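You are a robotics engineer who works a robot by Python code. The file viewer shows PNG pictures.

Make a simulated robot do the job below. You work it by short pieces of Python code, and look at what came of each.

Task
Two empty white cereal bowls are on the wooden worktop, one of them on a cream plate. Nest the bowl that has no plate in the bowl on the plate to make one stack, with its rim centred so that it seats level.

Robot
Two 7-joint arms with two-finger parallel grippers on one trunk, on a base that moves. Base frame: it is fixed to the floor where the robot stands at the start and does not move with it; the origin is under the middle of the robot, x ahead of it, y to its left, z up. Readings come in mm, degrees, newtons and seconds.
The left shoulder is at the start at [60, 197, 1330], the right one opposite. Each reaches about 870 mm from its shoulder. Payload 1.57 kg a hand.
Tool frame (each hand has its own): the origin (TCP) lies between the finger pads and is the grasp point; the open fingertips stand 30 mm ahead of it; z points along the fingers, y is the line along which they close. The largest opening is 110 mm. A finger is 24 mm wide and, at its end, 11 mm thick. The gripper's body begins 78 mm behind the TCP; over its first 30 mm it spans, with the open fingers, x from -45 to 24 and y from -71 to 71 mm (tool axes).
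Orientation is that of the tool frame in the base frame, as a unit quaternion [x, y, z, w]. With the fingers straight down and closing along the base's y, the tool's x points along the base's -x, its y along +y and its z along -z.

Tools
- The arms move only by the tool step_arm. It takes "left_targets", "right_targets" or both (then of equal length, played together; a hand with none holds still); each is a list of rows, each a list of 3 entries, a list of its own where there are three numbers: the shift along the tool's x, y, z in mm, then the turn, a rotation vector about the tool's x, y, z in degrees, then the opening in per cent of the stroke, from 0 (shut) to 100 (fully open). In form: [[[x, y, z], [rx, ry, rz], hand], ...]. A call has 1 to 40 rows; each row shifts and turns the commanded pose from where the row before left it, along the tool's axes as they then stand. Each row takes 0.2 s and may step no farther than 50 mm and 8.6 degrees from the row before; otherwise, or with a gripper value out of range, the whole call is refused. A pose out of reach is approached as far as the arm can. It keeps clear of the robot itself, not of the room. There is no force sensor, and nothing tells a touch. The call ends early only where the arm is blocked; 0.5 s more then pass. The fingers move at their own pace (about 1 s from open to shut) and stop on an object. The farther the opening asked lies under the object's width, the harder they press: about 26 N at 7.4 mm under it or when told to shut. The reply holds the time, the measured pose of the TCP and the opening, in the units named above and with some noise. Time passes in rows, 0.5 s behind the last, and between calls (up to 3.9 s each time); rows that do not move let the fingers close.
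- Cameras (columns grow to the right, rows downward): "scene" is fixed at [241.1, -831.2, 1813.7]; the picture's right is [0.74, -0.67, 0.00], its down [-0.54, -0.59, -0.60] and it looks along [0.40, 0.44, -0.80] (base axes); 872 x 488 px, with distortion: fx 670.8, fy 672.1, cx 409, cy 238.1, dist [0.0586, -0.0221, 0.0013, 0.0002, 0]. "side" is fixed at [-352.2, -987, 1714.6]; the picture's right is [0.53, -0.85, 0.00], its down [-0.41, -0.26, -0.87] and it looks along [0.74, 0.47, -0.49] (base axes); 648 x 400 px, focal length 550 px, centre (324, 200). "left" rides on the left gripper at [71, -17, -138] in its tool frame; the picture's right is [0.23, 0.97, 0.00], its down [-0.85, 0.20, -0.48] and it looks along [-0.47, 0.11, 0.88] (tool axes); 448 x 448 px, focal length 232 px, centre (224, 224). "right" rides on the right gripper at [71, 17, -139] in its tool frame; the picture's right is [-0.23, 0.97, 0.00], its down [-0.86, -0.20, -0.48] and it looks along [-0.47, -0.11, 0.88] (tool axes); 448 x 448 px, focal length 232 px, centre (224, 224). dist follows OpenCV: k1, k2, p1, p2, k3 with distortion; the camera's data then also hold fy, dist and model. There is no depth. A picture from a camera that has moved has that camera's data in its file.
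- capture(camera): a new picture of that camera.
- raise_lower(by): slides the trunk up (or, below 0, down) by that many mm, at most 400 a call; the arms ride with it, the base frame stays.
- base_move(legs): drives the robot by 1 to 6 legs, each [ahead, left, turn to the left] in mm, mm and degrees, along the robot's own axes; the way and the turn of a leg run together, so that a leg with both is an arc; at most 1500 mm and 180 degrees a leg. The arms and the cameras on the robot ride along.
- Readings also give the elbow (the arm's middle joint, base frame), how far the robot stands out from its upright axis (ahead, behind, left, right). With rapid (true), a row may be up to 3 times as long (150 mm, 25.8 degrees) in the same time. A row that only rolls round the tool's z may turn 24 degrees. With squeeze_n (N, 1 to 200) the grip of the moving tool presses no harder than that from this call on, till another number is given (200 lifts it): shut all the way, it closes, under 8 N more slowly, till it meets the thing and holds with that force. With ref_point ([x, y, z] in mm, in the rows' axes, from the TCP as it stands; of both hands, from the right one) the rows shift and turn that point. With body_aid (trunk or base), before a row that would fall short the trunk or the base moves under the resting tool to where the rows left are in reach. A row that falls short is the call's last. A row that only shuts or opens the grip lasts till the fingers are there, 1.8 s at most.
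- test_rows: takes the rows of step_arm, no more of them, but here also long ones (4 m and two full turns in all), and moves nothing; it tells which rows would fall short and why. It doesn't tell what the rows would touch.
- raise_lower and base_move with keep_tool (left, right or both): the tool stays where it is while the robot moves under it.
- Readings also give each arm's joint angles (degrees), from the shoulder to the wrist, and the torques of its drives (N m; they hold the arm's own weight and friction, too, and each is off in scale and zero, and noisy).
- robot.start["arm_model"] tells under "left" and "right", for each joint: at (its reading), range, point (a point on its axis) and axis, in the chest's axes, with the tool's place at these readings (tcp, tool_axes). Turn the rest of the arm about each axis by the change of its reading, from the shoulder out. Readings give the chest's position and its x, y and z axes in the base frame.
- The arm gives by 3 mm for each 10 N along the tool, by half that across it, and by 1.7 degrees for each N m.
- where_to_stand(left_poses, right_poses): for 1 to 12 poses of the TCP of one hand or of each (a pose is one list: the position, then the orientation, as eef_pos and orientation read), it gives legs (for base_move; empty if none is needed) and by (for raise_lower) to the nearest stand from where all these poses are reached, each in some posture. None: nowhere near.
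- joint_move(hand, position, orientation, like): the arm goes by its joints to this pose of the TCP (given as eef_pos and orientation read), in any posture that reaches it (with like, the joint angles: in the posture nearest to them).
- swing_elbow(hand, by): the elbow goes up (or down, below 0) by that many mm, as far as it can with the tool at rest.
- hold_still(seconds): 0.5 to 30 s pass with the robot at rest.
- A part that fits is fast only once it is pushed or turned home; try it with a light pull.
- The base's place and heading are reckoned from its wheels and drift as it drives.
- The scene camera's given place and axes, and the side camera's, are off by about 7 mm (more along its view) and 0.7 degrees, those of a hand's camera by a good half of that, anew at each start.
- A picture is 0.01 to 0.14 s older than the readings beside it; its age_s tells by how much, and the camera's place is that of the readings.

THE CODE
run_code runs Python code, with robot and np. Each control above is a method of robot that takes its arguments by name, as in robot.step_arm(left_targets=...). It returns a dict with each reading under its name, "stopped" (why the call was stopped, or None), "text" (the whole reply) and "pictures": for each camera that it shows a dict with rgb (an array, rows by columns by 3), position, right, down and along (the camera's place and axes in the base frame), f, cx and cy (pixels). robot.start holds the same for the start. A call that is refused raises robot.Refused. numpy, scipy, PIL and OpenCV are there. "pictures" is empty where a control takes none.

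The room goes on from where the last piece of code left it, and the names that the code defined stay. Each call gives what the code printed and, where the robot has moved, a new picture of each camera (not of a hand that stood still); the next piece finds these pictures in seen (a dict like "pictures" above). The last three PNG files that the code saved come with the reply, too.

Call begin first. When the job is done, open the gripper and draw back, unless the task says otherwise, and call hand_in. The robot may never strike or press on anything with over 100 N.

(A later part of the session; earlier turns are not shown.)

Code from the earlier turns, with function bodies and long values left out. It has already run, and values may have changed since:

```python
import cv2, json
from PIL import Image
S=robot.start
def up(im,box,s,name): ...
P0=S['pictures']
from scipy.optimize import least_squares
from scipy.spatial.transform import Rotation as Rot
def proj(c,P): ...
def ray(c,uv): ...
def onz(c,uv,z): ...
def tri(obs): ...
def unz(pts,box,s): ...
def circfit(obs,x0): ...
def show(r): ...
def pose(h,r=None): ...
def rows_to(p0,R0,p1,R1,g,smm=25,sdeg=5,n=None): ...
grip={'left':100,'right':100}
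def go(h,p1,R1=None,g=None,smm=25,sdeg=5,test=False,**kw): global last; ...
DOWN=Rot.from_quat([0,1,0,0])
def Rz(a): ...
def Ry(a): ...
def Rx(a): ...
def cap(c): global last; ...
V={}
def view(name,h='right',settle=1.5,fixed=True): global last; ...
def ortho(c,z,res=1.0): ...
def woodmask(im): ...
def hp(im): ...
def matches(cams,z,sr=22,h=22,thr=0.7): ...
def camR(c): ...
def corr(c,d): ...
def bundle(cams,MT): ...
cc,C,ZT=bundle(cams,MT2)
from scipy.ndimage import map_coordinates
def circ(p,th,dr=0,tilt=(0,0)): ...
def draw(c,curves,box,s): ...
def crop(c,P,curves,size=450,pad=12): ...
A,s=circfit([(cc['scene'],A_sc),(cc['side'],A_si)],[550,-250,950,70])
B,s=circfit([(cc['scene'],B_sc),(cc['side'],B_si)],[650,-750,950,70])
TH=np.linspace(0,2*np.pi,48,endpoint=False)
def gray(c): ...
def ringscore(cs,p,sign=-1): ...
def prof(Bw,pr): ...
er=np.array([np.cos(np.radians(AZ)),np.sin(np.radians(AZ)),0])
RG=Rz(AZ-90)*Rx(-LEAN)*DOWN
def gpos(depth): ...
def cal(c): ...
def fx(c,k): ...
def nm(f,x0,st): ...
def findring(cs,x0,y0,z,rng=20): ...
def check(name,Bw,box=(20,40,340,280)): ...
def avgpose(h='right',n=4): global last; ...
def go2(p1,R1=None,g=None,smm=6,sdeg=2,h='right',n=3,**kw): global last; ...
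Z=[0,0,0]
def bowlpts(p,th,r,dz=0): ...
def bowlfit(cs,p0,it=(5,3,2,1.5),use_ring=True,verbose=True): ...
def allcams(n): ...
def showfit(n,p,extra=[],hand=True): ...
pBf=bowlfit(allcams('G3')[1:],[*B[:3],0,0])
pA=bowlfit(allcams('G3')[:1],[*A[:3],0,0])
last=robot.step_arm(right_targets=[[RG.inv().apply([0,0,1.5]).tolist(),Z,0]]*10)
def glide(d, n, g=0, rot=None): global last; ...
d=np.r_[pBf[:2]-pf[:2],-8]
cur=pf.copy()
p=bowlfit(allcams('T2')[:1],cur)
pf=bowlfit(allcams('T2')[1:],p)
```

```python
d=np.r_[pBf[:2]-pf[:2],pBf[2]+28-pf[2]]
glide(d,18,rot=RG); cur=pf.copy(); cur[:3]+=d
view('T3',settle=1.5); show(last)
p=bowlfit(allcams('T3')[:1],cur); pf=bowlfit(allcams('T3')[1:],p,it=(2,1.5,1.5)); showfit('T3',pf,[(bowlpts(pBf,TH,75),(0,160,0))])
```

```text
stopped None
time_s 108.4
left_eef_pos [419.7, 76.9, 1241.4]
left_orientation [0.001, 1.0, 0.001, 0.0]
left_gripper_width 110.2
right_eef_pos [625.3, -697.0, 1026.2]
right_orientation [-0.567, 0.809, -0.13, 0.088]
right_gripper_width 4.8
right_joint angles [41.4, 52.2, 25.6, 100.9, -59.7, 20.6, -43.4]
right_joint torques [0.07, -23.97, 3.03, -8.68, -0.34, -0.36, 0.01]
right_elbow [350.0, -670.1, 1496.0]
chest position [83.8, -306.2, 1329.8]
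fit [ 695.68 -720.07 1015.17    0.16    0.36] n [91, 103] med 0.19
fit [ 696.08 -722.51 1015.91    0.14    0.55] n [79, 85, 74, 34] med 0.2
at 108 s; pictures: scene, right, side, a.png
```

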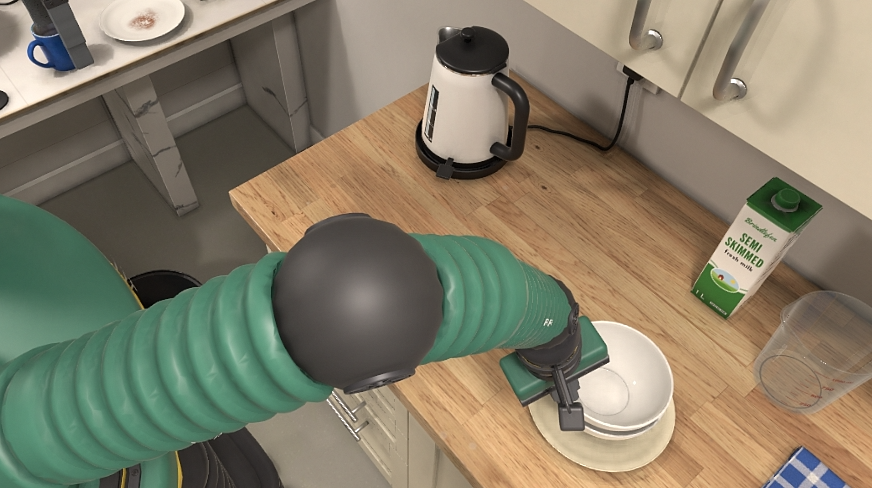

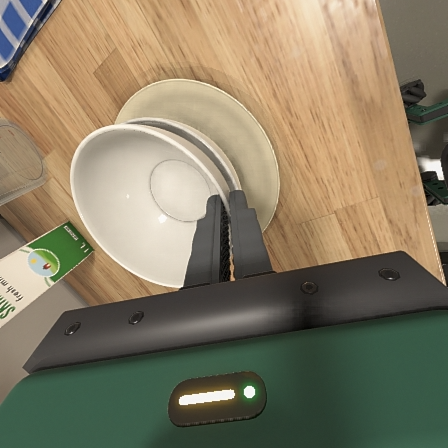

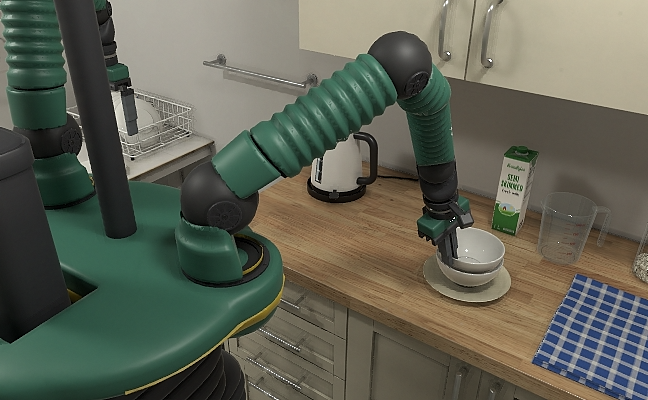

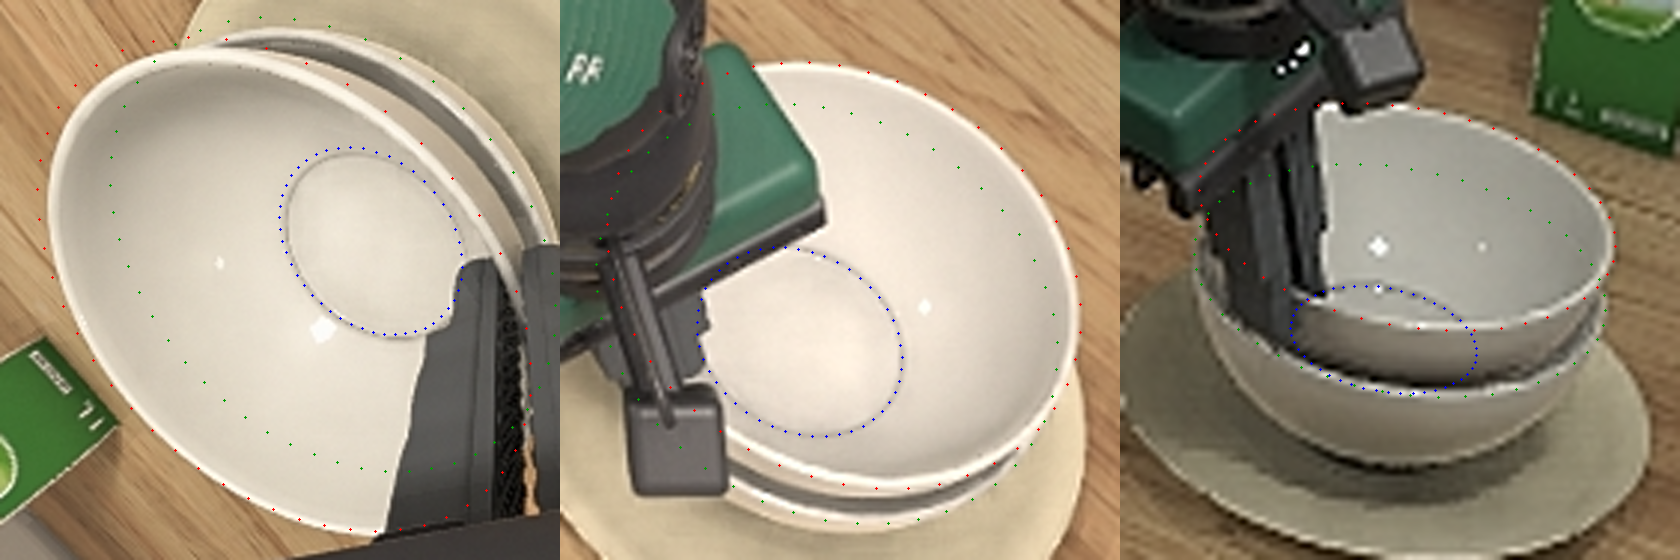

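```python
def probe(d,name):
    global pf,cur
    glide(d,4,rot=RG); cur=pf.copy(); cur[:3]+=d
    v=view(name,settle=0.8)
    pf=bowlfit(allcams(name)[1:],cur,it=(2,1.5,1.5),verbose=False)
    print(name,'rel',pf-pBf,'tcp',v['tp'],'tq',last['right_joint torques'],'w',v['w'])
probe([0.7,-1.0,-4],'D1')
probe([0,0,-2.5],'D2')
probe([0,0,-2],'D3')
showfit('D3',pf,[(bowlpts(pBf,TH,75),(0,160,0))])
```

```text
D1 rel [ 0.6  -0.28 24.56 -0.09  0.34] tcp [ 627.1 -697.3 1022. ] tq [0.04, -24.05, 2.96, -8.47, -0.34, -0.37, 0.04] w 4.8
D2 rel [ 0.66  0.1  24.22  0.03  0.02] tcp [ 626.3 -697.2 1021.6] tq [-0.17, -20.27, 2.69, -6.23, -0.09, -0.14, -0.02] w 4.8
D3 rel [ 0.21  0.18 24.48  0.02 -0.19] tcp [ 626.  -697.1 1021.4] tq [-0.01, -19.0, 2.19, -5.78, -0.07, -0.02, -0.01] w 4.8
at 114 s; pictures: scene, right, side, a.png
```

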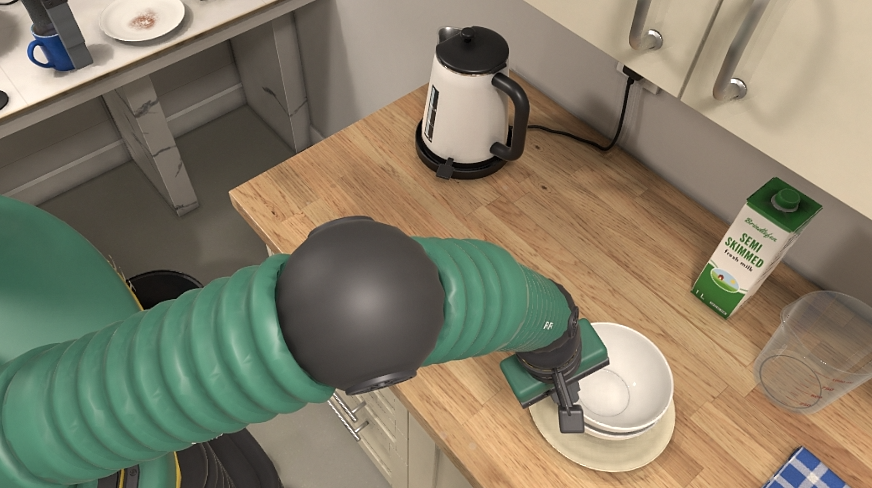

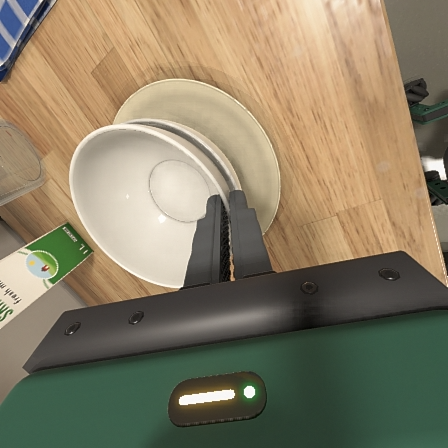

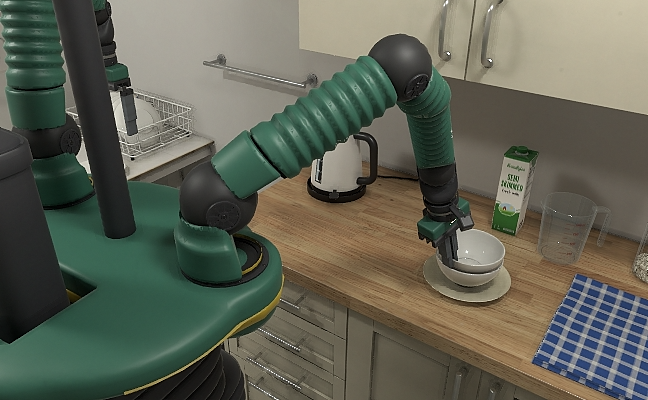

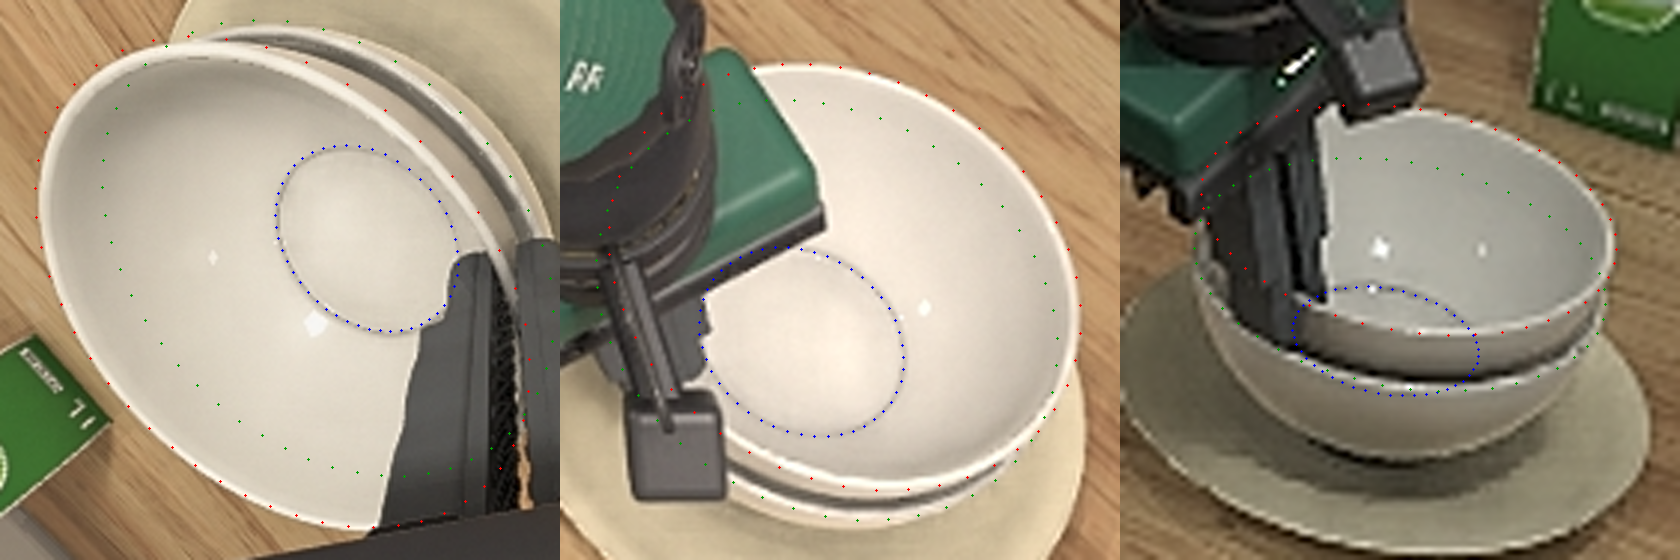

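```python
def armgeom(r,h='right'):
    m=S['arm_model'][h]; q=np.array(r[h+'_joint angles']); Rm=Rot.identity(); t=np.zeros(3); pts=[];ax=[]
    for i in range(7):
        p=Rm.apply(m['point'][i])+t; a=Rm.apply(m['axis'][i]); pts.append(p); ax.append(a)
        dR=Rot.from_rotvec(a*np.radians(q[i]-m['at'][i])); t=dR.apply(t-p)+p; Rm=dR*Rm
    Cx=np.array(r['chest axes']).T; c0=np.array(r['chest position'])
    return np.array(pts)@Cx.T+c0,np.array(ax)@Cx.T,Cx@(Rm.apply(m['tcp'])+t)+c0
pts,ax,tcp=armgeom(last); print(tcp,last['right_eef_pos'])
dt=np.array([-0.01,-19.0,2.19,-5.78,-0.07,-0.02,-0.01])-np.array([0.05,-24.0,3.0,-8.57,-0.34,-0.365,0.025])
print('dt',dt)
for nm_,P in(('finger on rim',pBf[:3]+73*er),('bowl centre',pBf[:3]-[0,0,45]),('foot near',pBf[:3]+33*er-[0,0,45])):
    J=np.array([np.cross(a,(P-p)/1000) for p,a in zip(pts,ax)])
    F=np.linalg.lstsq(-J,dt,rcond=None)[0]; print(nm_,F,-J@F-dt,'pure z',-J[:,2]*F[2])
# lower bowl now
print(bowlfit(allcams('D3')[1:],pBf,it=(1.2,1),use_ring=False)-pBf)
probe([0,0,3],'D4')
Image.fromarray(np.hstack([cv2.resize(V[k]['side']['rgb'][225:305,425:515],None,fx=7,fy=7,interpolation=cv2.INTER_CUBIC) for k in('T3','D3')])).save('a.png')
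Image.fromarray(np.hstack([cv2.resize(V[k]['rgb'][100:240,140:280],None,fx=4,fy=4,interpolation=cv2.INTER_CUBIC) for k in('D1','D3','D4')])).save('b.png')
```

```text
[ 624.14 -695.44 1022.7 ] [626.0, -697.1, 1021.4]
dt [-0.06  5.   -0.81  2.79  0.27  0.34 -0.04]
finger on rim [ 0.35 -0.82  9.42] [-0.28 -0.04 -0.19 -0.06  0.02  0.14  0.04] pure z [-0.01  4.69 -1.3   2.34  0.2   0.5   0.  ]
bowl centre [-0.74 -0.4   9.  ] [-0.33 -0.03 -0.15 -0.14  0.06  0.31  0.  ] pure z [-0.01  5.09 -1.43  2.85  0.35  0.93  0.  ]
foot near [-0.29 -0.57  9.19] [-0.31 -0.02 -0.16 -0.11  0.05  0.23  0.03] pure z [-0.01  4.91 -1.38  2.62  0.28  0.74  0.  ]
fit [ 696.66 -724.62  985.57   -1.61    0.3 ] n [30, 41] med 0.18
[-0.14 -1.15 -1.68 -1.69  0.16]
D4 rel [-0.22  0.2  24.1   0.03 -0.08] tcp [ 625.7 -697.5 1020.8] tq [0.22, -21.71, 2.31, -7.31, -0.22, -0.07, 0.06] w 4.7
at 116 s; pictures: scene, side, a.png, b.png
```

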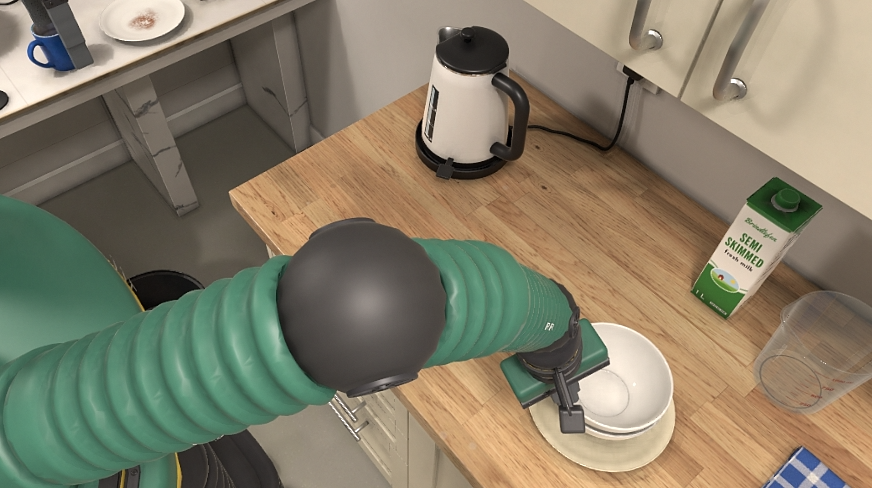

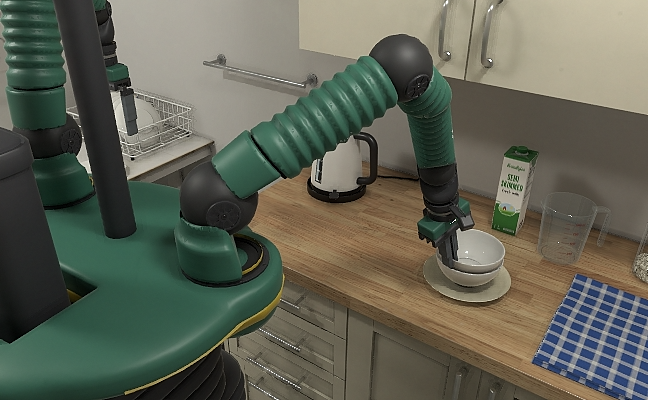

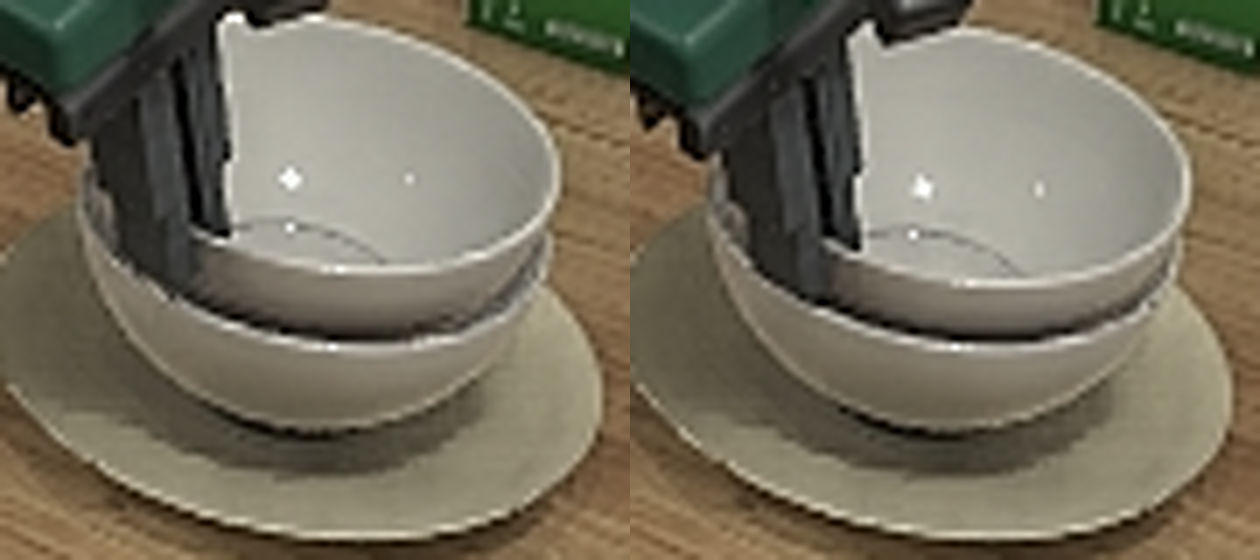

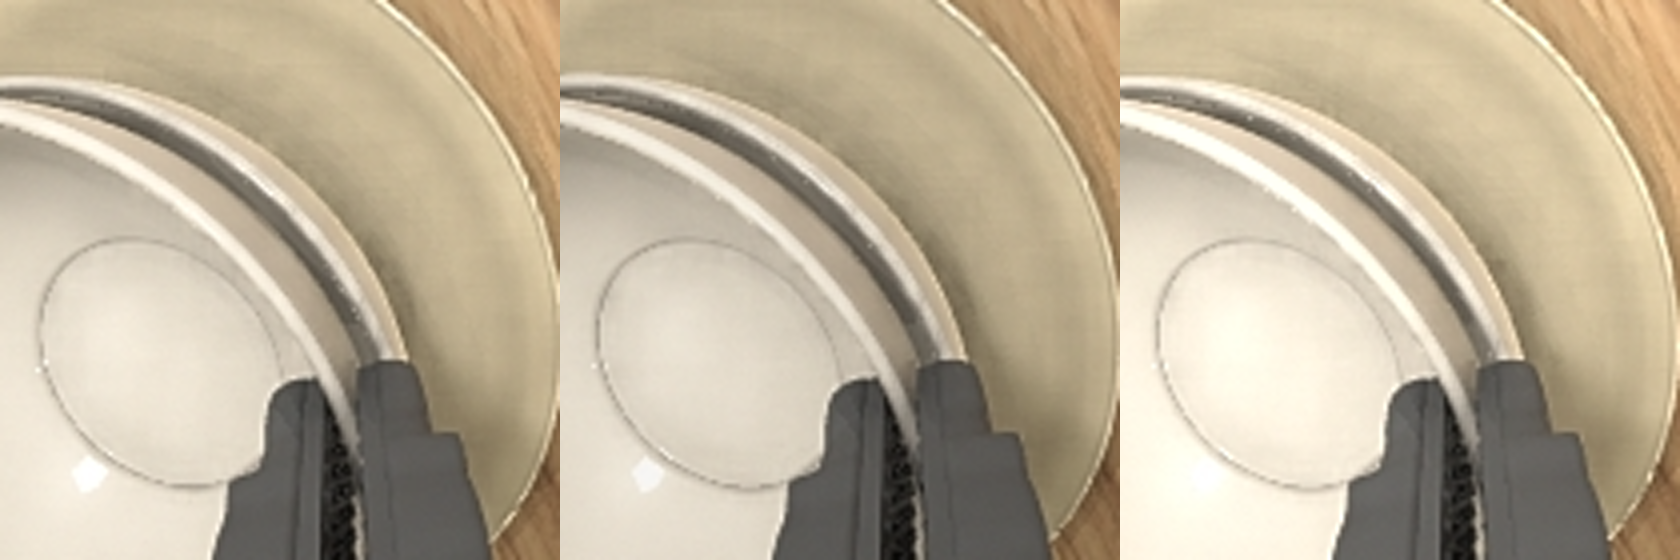

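```python
last=robot.step_arm(right_targets=[[Z,Z,g] for g in(4,8,11,14,17,17)]); grip['right']=17
v=view('R1',settle=1); show(last)
pf=bowlfit(allcams('R1')[1:],pf,it=(6,4,3,2,1.5)); print(pf-pBf)
bowlfit(allcams('R1')[:1],pf)
showfit('R1',pf,[(bowlpts(pBf,TH,75),(0,160,0))])
```

```text
stopped None
time_s 118.5
left_eef_pos [419.1, 79.8, 1240.3]
left_orientation [0.001, 1.0, 0.001, 0.0]
left_gripper_width 110.2
right_eef_pos [626.1, -698.1, 1021.2]
right_orientation [-0.568, 0.809, -0.128, 0.087]
right_gripper_width 18.3
right_joint angles [41.3, 53.3, 25.4, 99.9, -59.6, 20.6, -43.9]
right_joint torques [0.08, -21.78, 2.53, -7.17, -0.15, -0.11, 0.01]
right_elbow [350.0, -669.8, 1490.9]
chest position [82.9, -306.9, 1329.3]
fit [ 696.86 -723.43 1011.3     0.18    0.18] n [78, 82, 71, 31] med 0.2
[ 0.07  0.04 24.05  0.1   0.04]
fit [ 695.61 -722.49 1011.25    0.23    0.21] n [91, 101] med 0.19
at 119 s; pictures: scene, right, side, a.png
```

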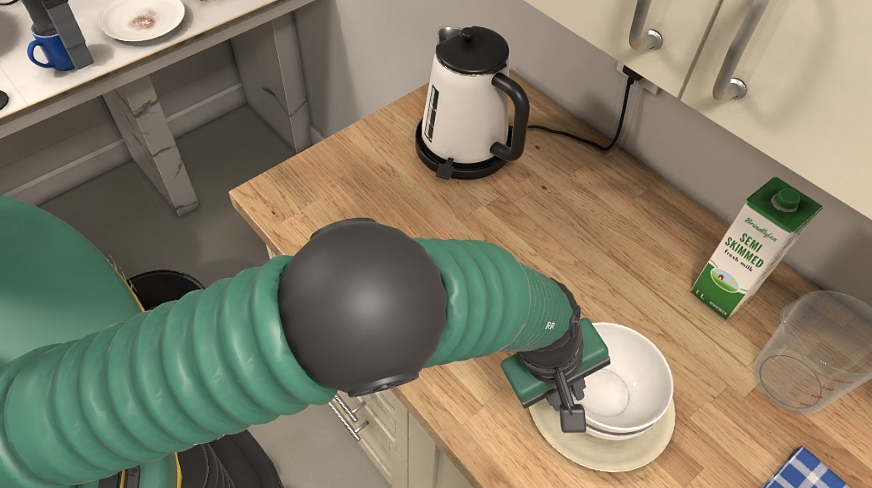

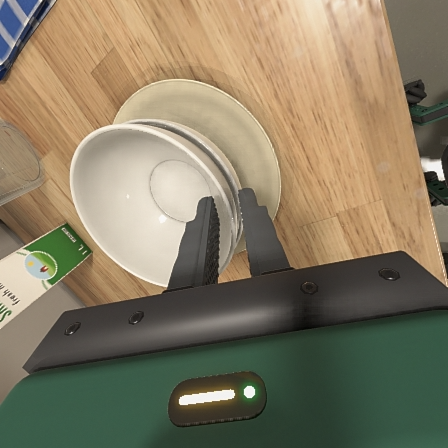

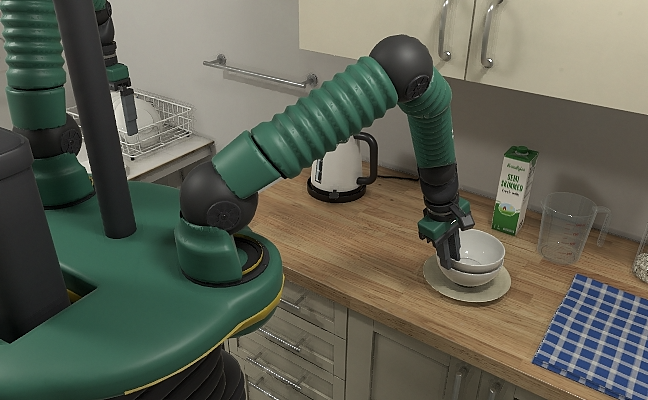

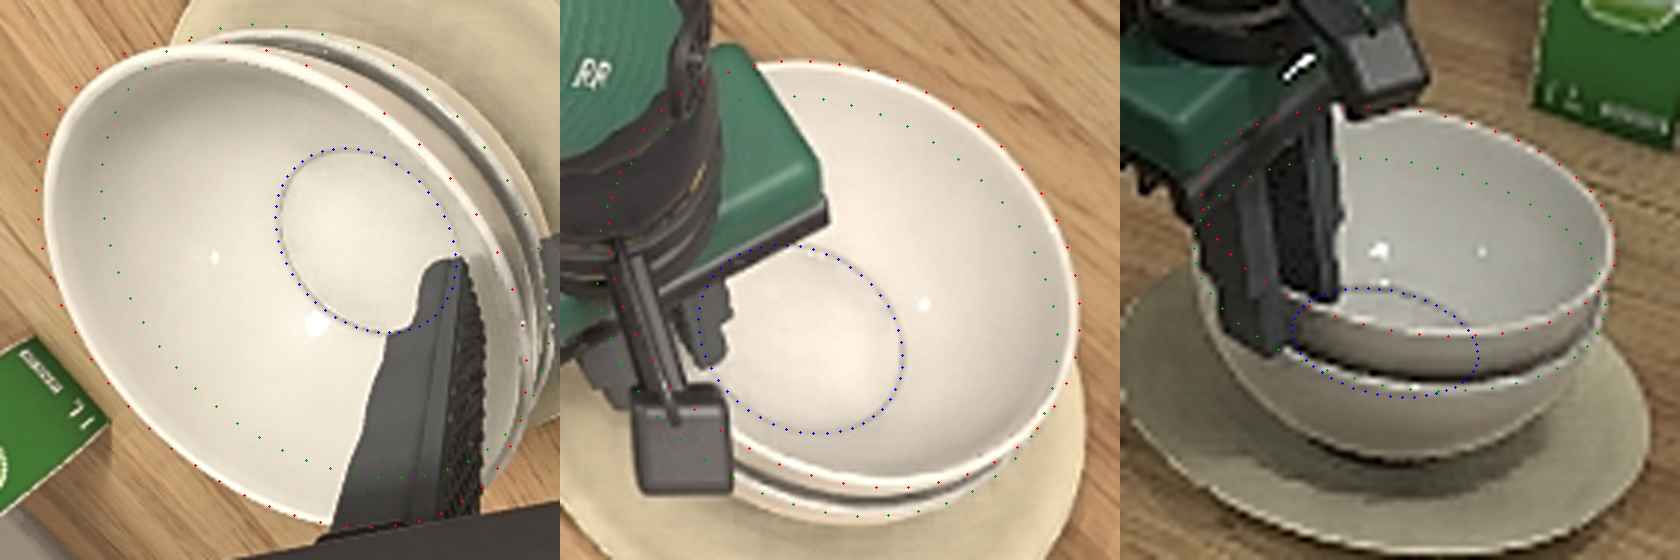

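```python
last=robot.step_arm(right_targets=[[[0,0,-k],Z,17] for k in(2,3,4,6,8,10,12,14,14,12,10,5)]); print(last['stopped'])
go('right',[480,-520,1180],Rz(20)*Ry(-15)*DOWN,g=100,smm=12,sdeg=4)
view('F1',settle=4); show(last)
pf=bowlfit(allcams('F1')[1:],pf); print('top - lower(start)',pf-pBf)
view('F2',settle=5)
pf=bowlfit(allcams('F2')[1:],pf); print('top - lower(start)',pf-pBf)
showfit('F2',pf,[(bowlpts(pBf,TH,75),(0,160,0))])
a=P0['scene']['rgb'].astype(float); b=V['F2']['scene']['rgb'].astype(float); b*=np.median(a[300:400,420:500]/b[300:400,420:500])
Image.fromarray(np.clip(np.abs(a-b)*3,0,255).astype(np.uint8)).save('b.png')
```

```text
None
right at [ 481.  -519.4 1178.1] err [ 1.   0.6 -1.9] ang [-0.19 -0.44  0.04] w 110.2
stopped None
time_s 130.4
left_eef_pos [419.2, 78.8, 1240.4]
left_orientation [0.001, 1.0, 0.0, 0.0]
left_gripper_width 110.2
right_eef_pos [480.0, -519.4, 1178.7]
right_orientation [-0.172, 0.976, 0.025, 0.132]
right_gripper_width 110.2
right_joint angles [65.9, 10.1, 61.0, 137.1, -4.8, 24.1, -22.3]
right_joint torques [0.05, -6.87, 0.73, -8.34, 0.05, -0.15, 0.01]
right_elbow [199.8, -554.7, 1629.5]
chest position [82.2, -305.4, 1329.0]
fit [ 696.75 -723.28 1011.55    0.22    0.21] n [120, 120, 120, 38] med 0.2
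top - lower(start) [-0.05  0.19 24.3   0.14  0.07]
fit [ 696.75 -723.28 1011.55    0.2     0.2 ] n [120, 119, 120, 38] med 0.2
top - lower(start) [-0.05  0.2  24.3   0.12  0.07]
at 135 s; pictures: scene, right, side, a.png, b.png
```

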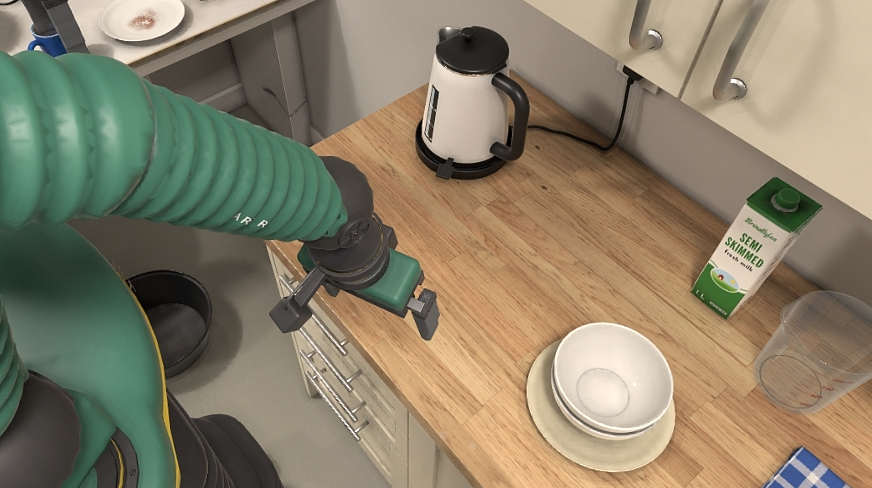

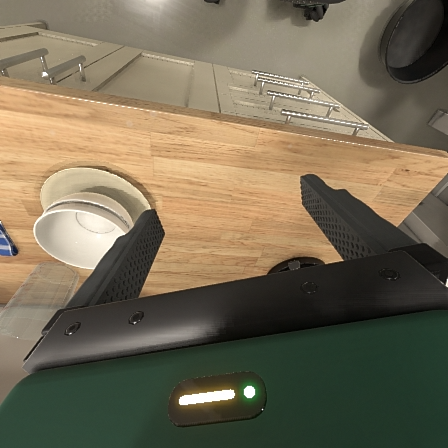

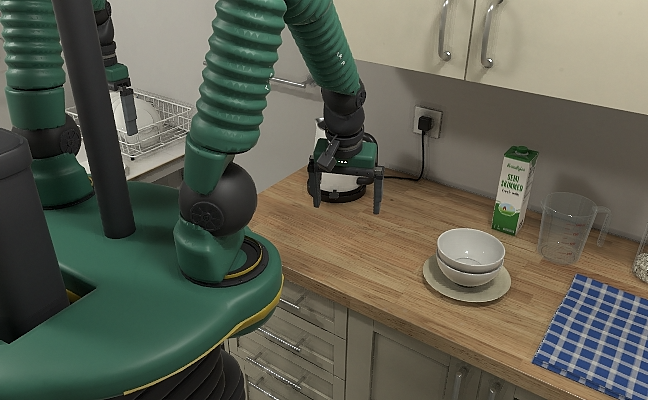

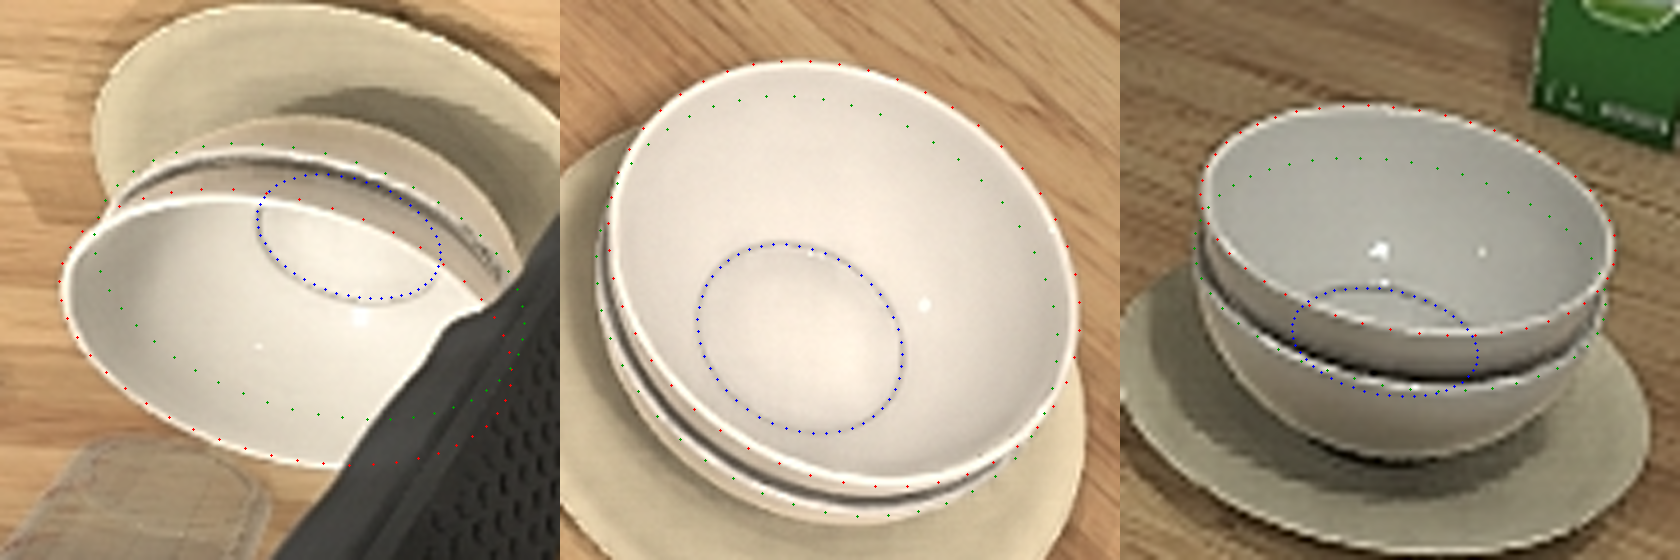

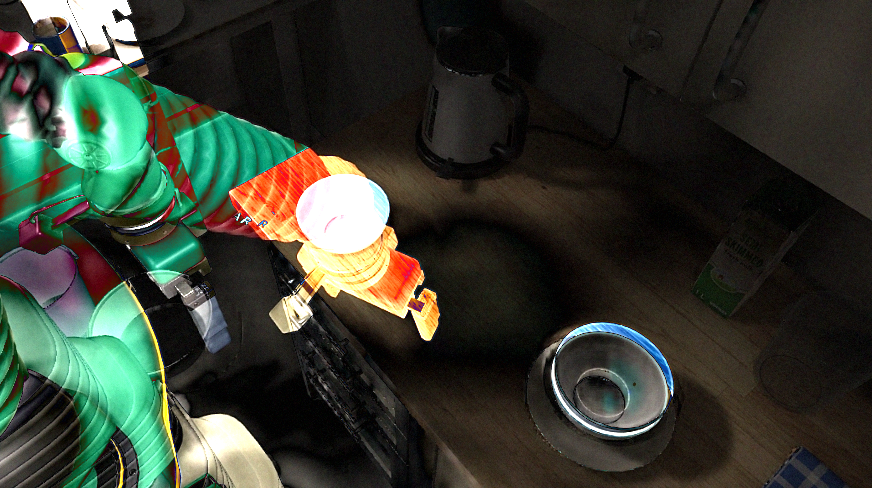

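Request:
hand_in()

```text
Handed in.
```

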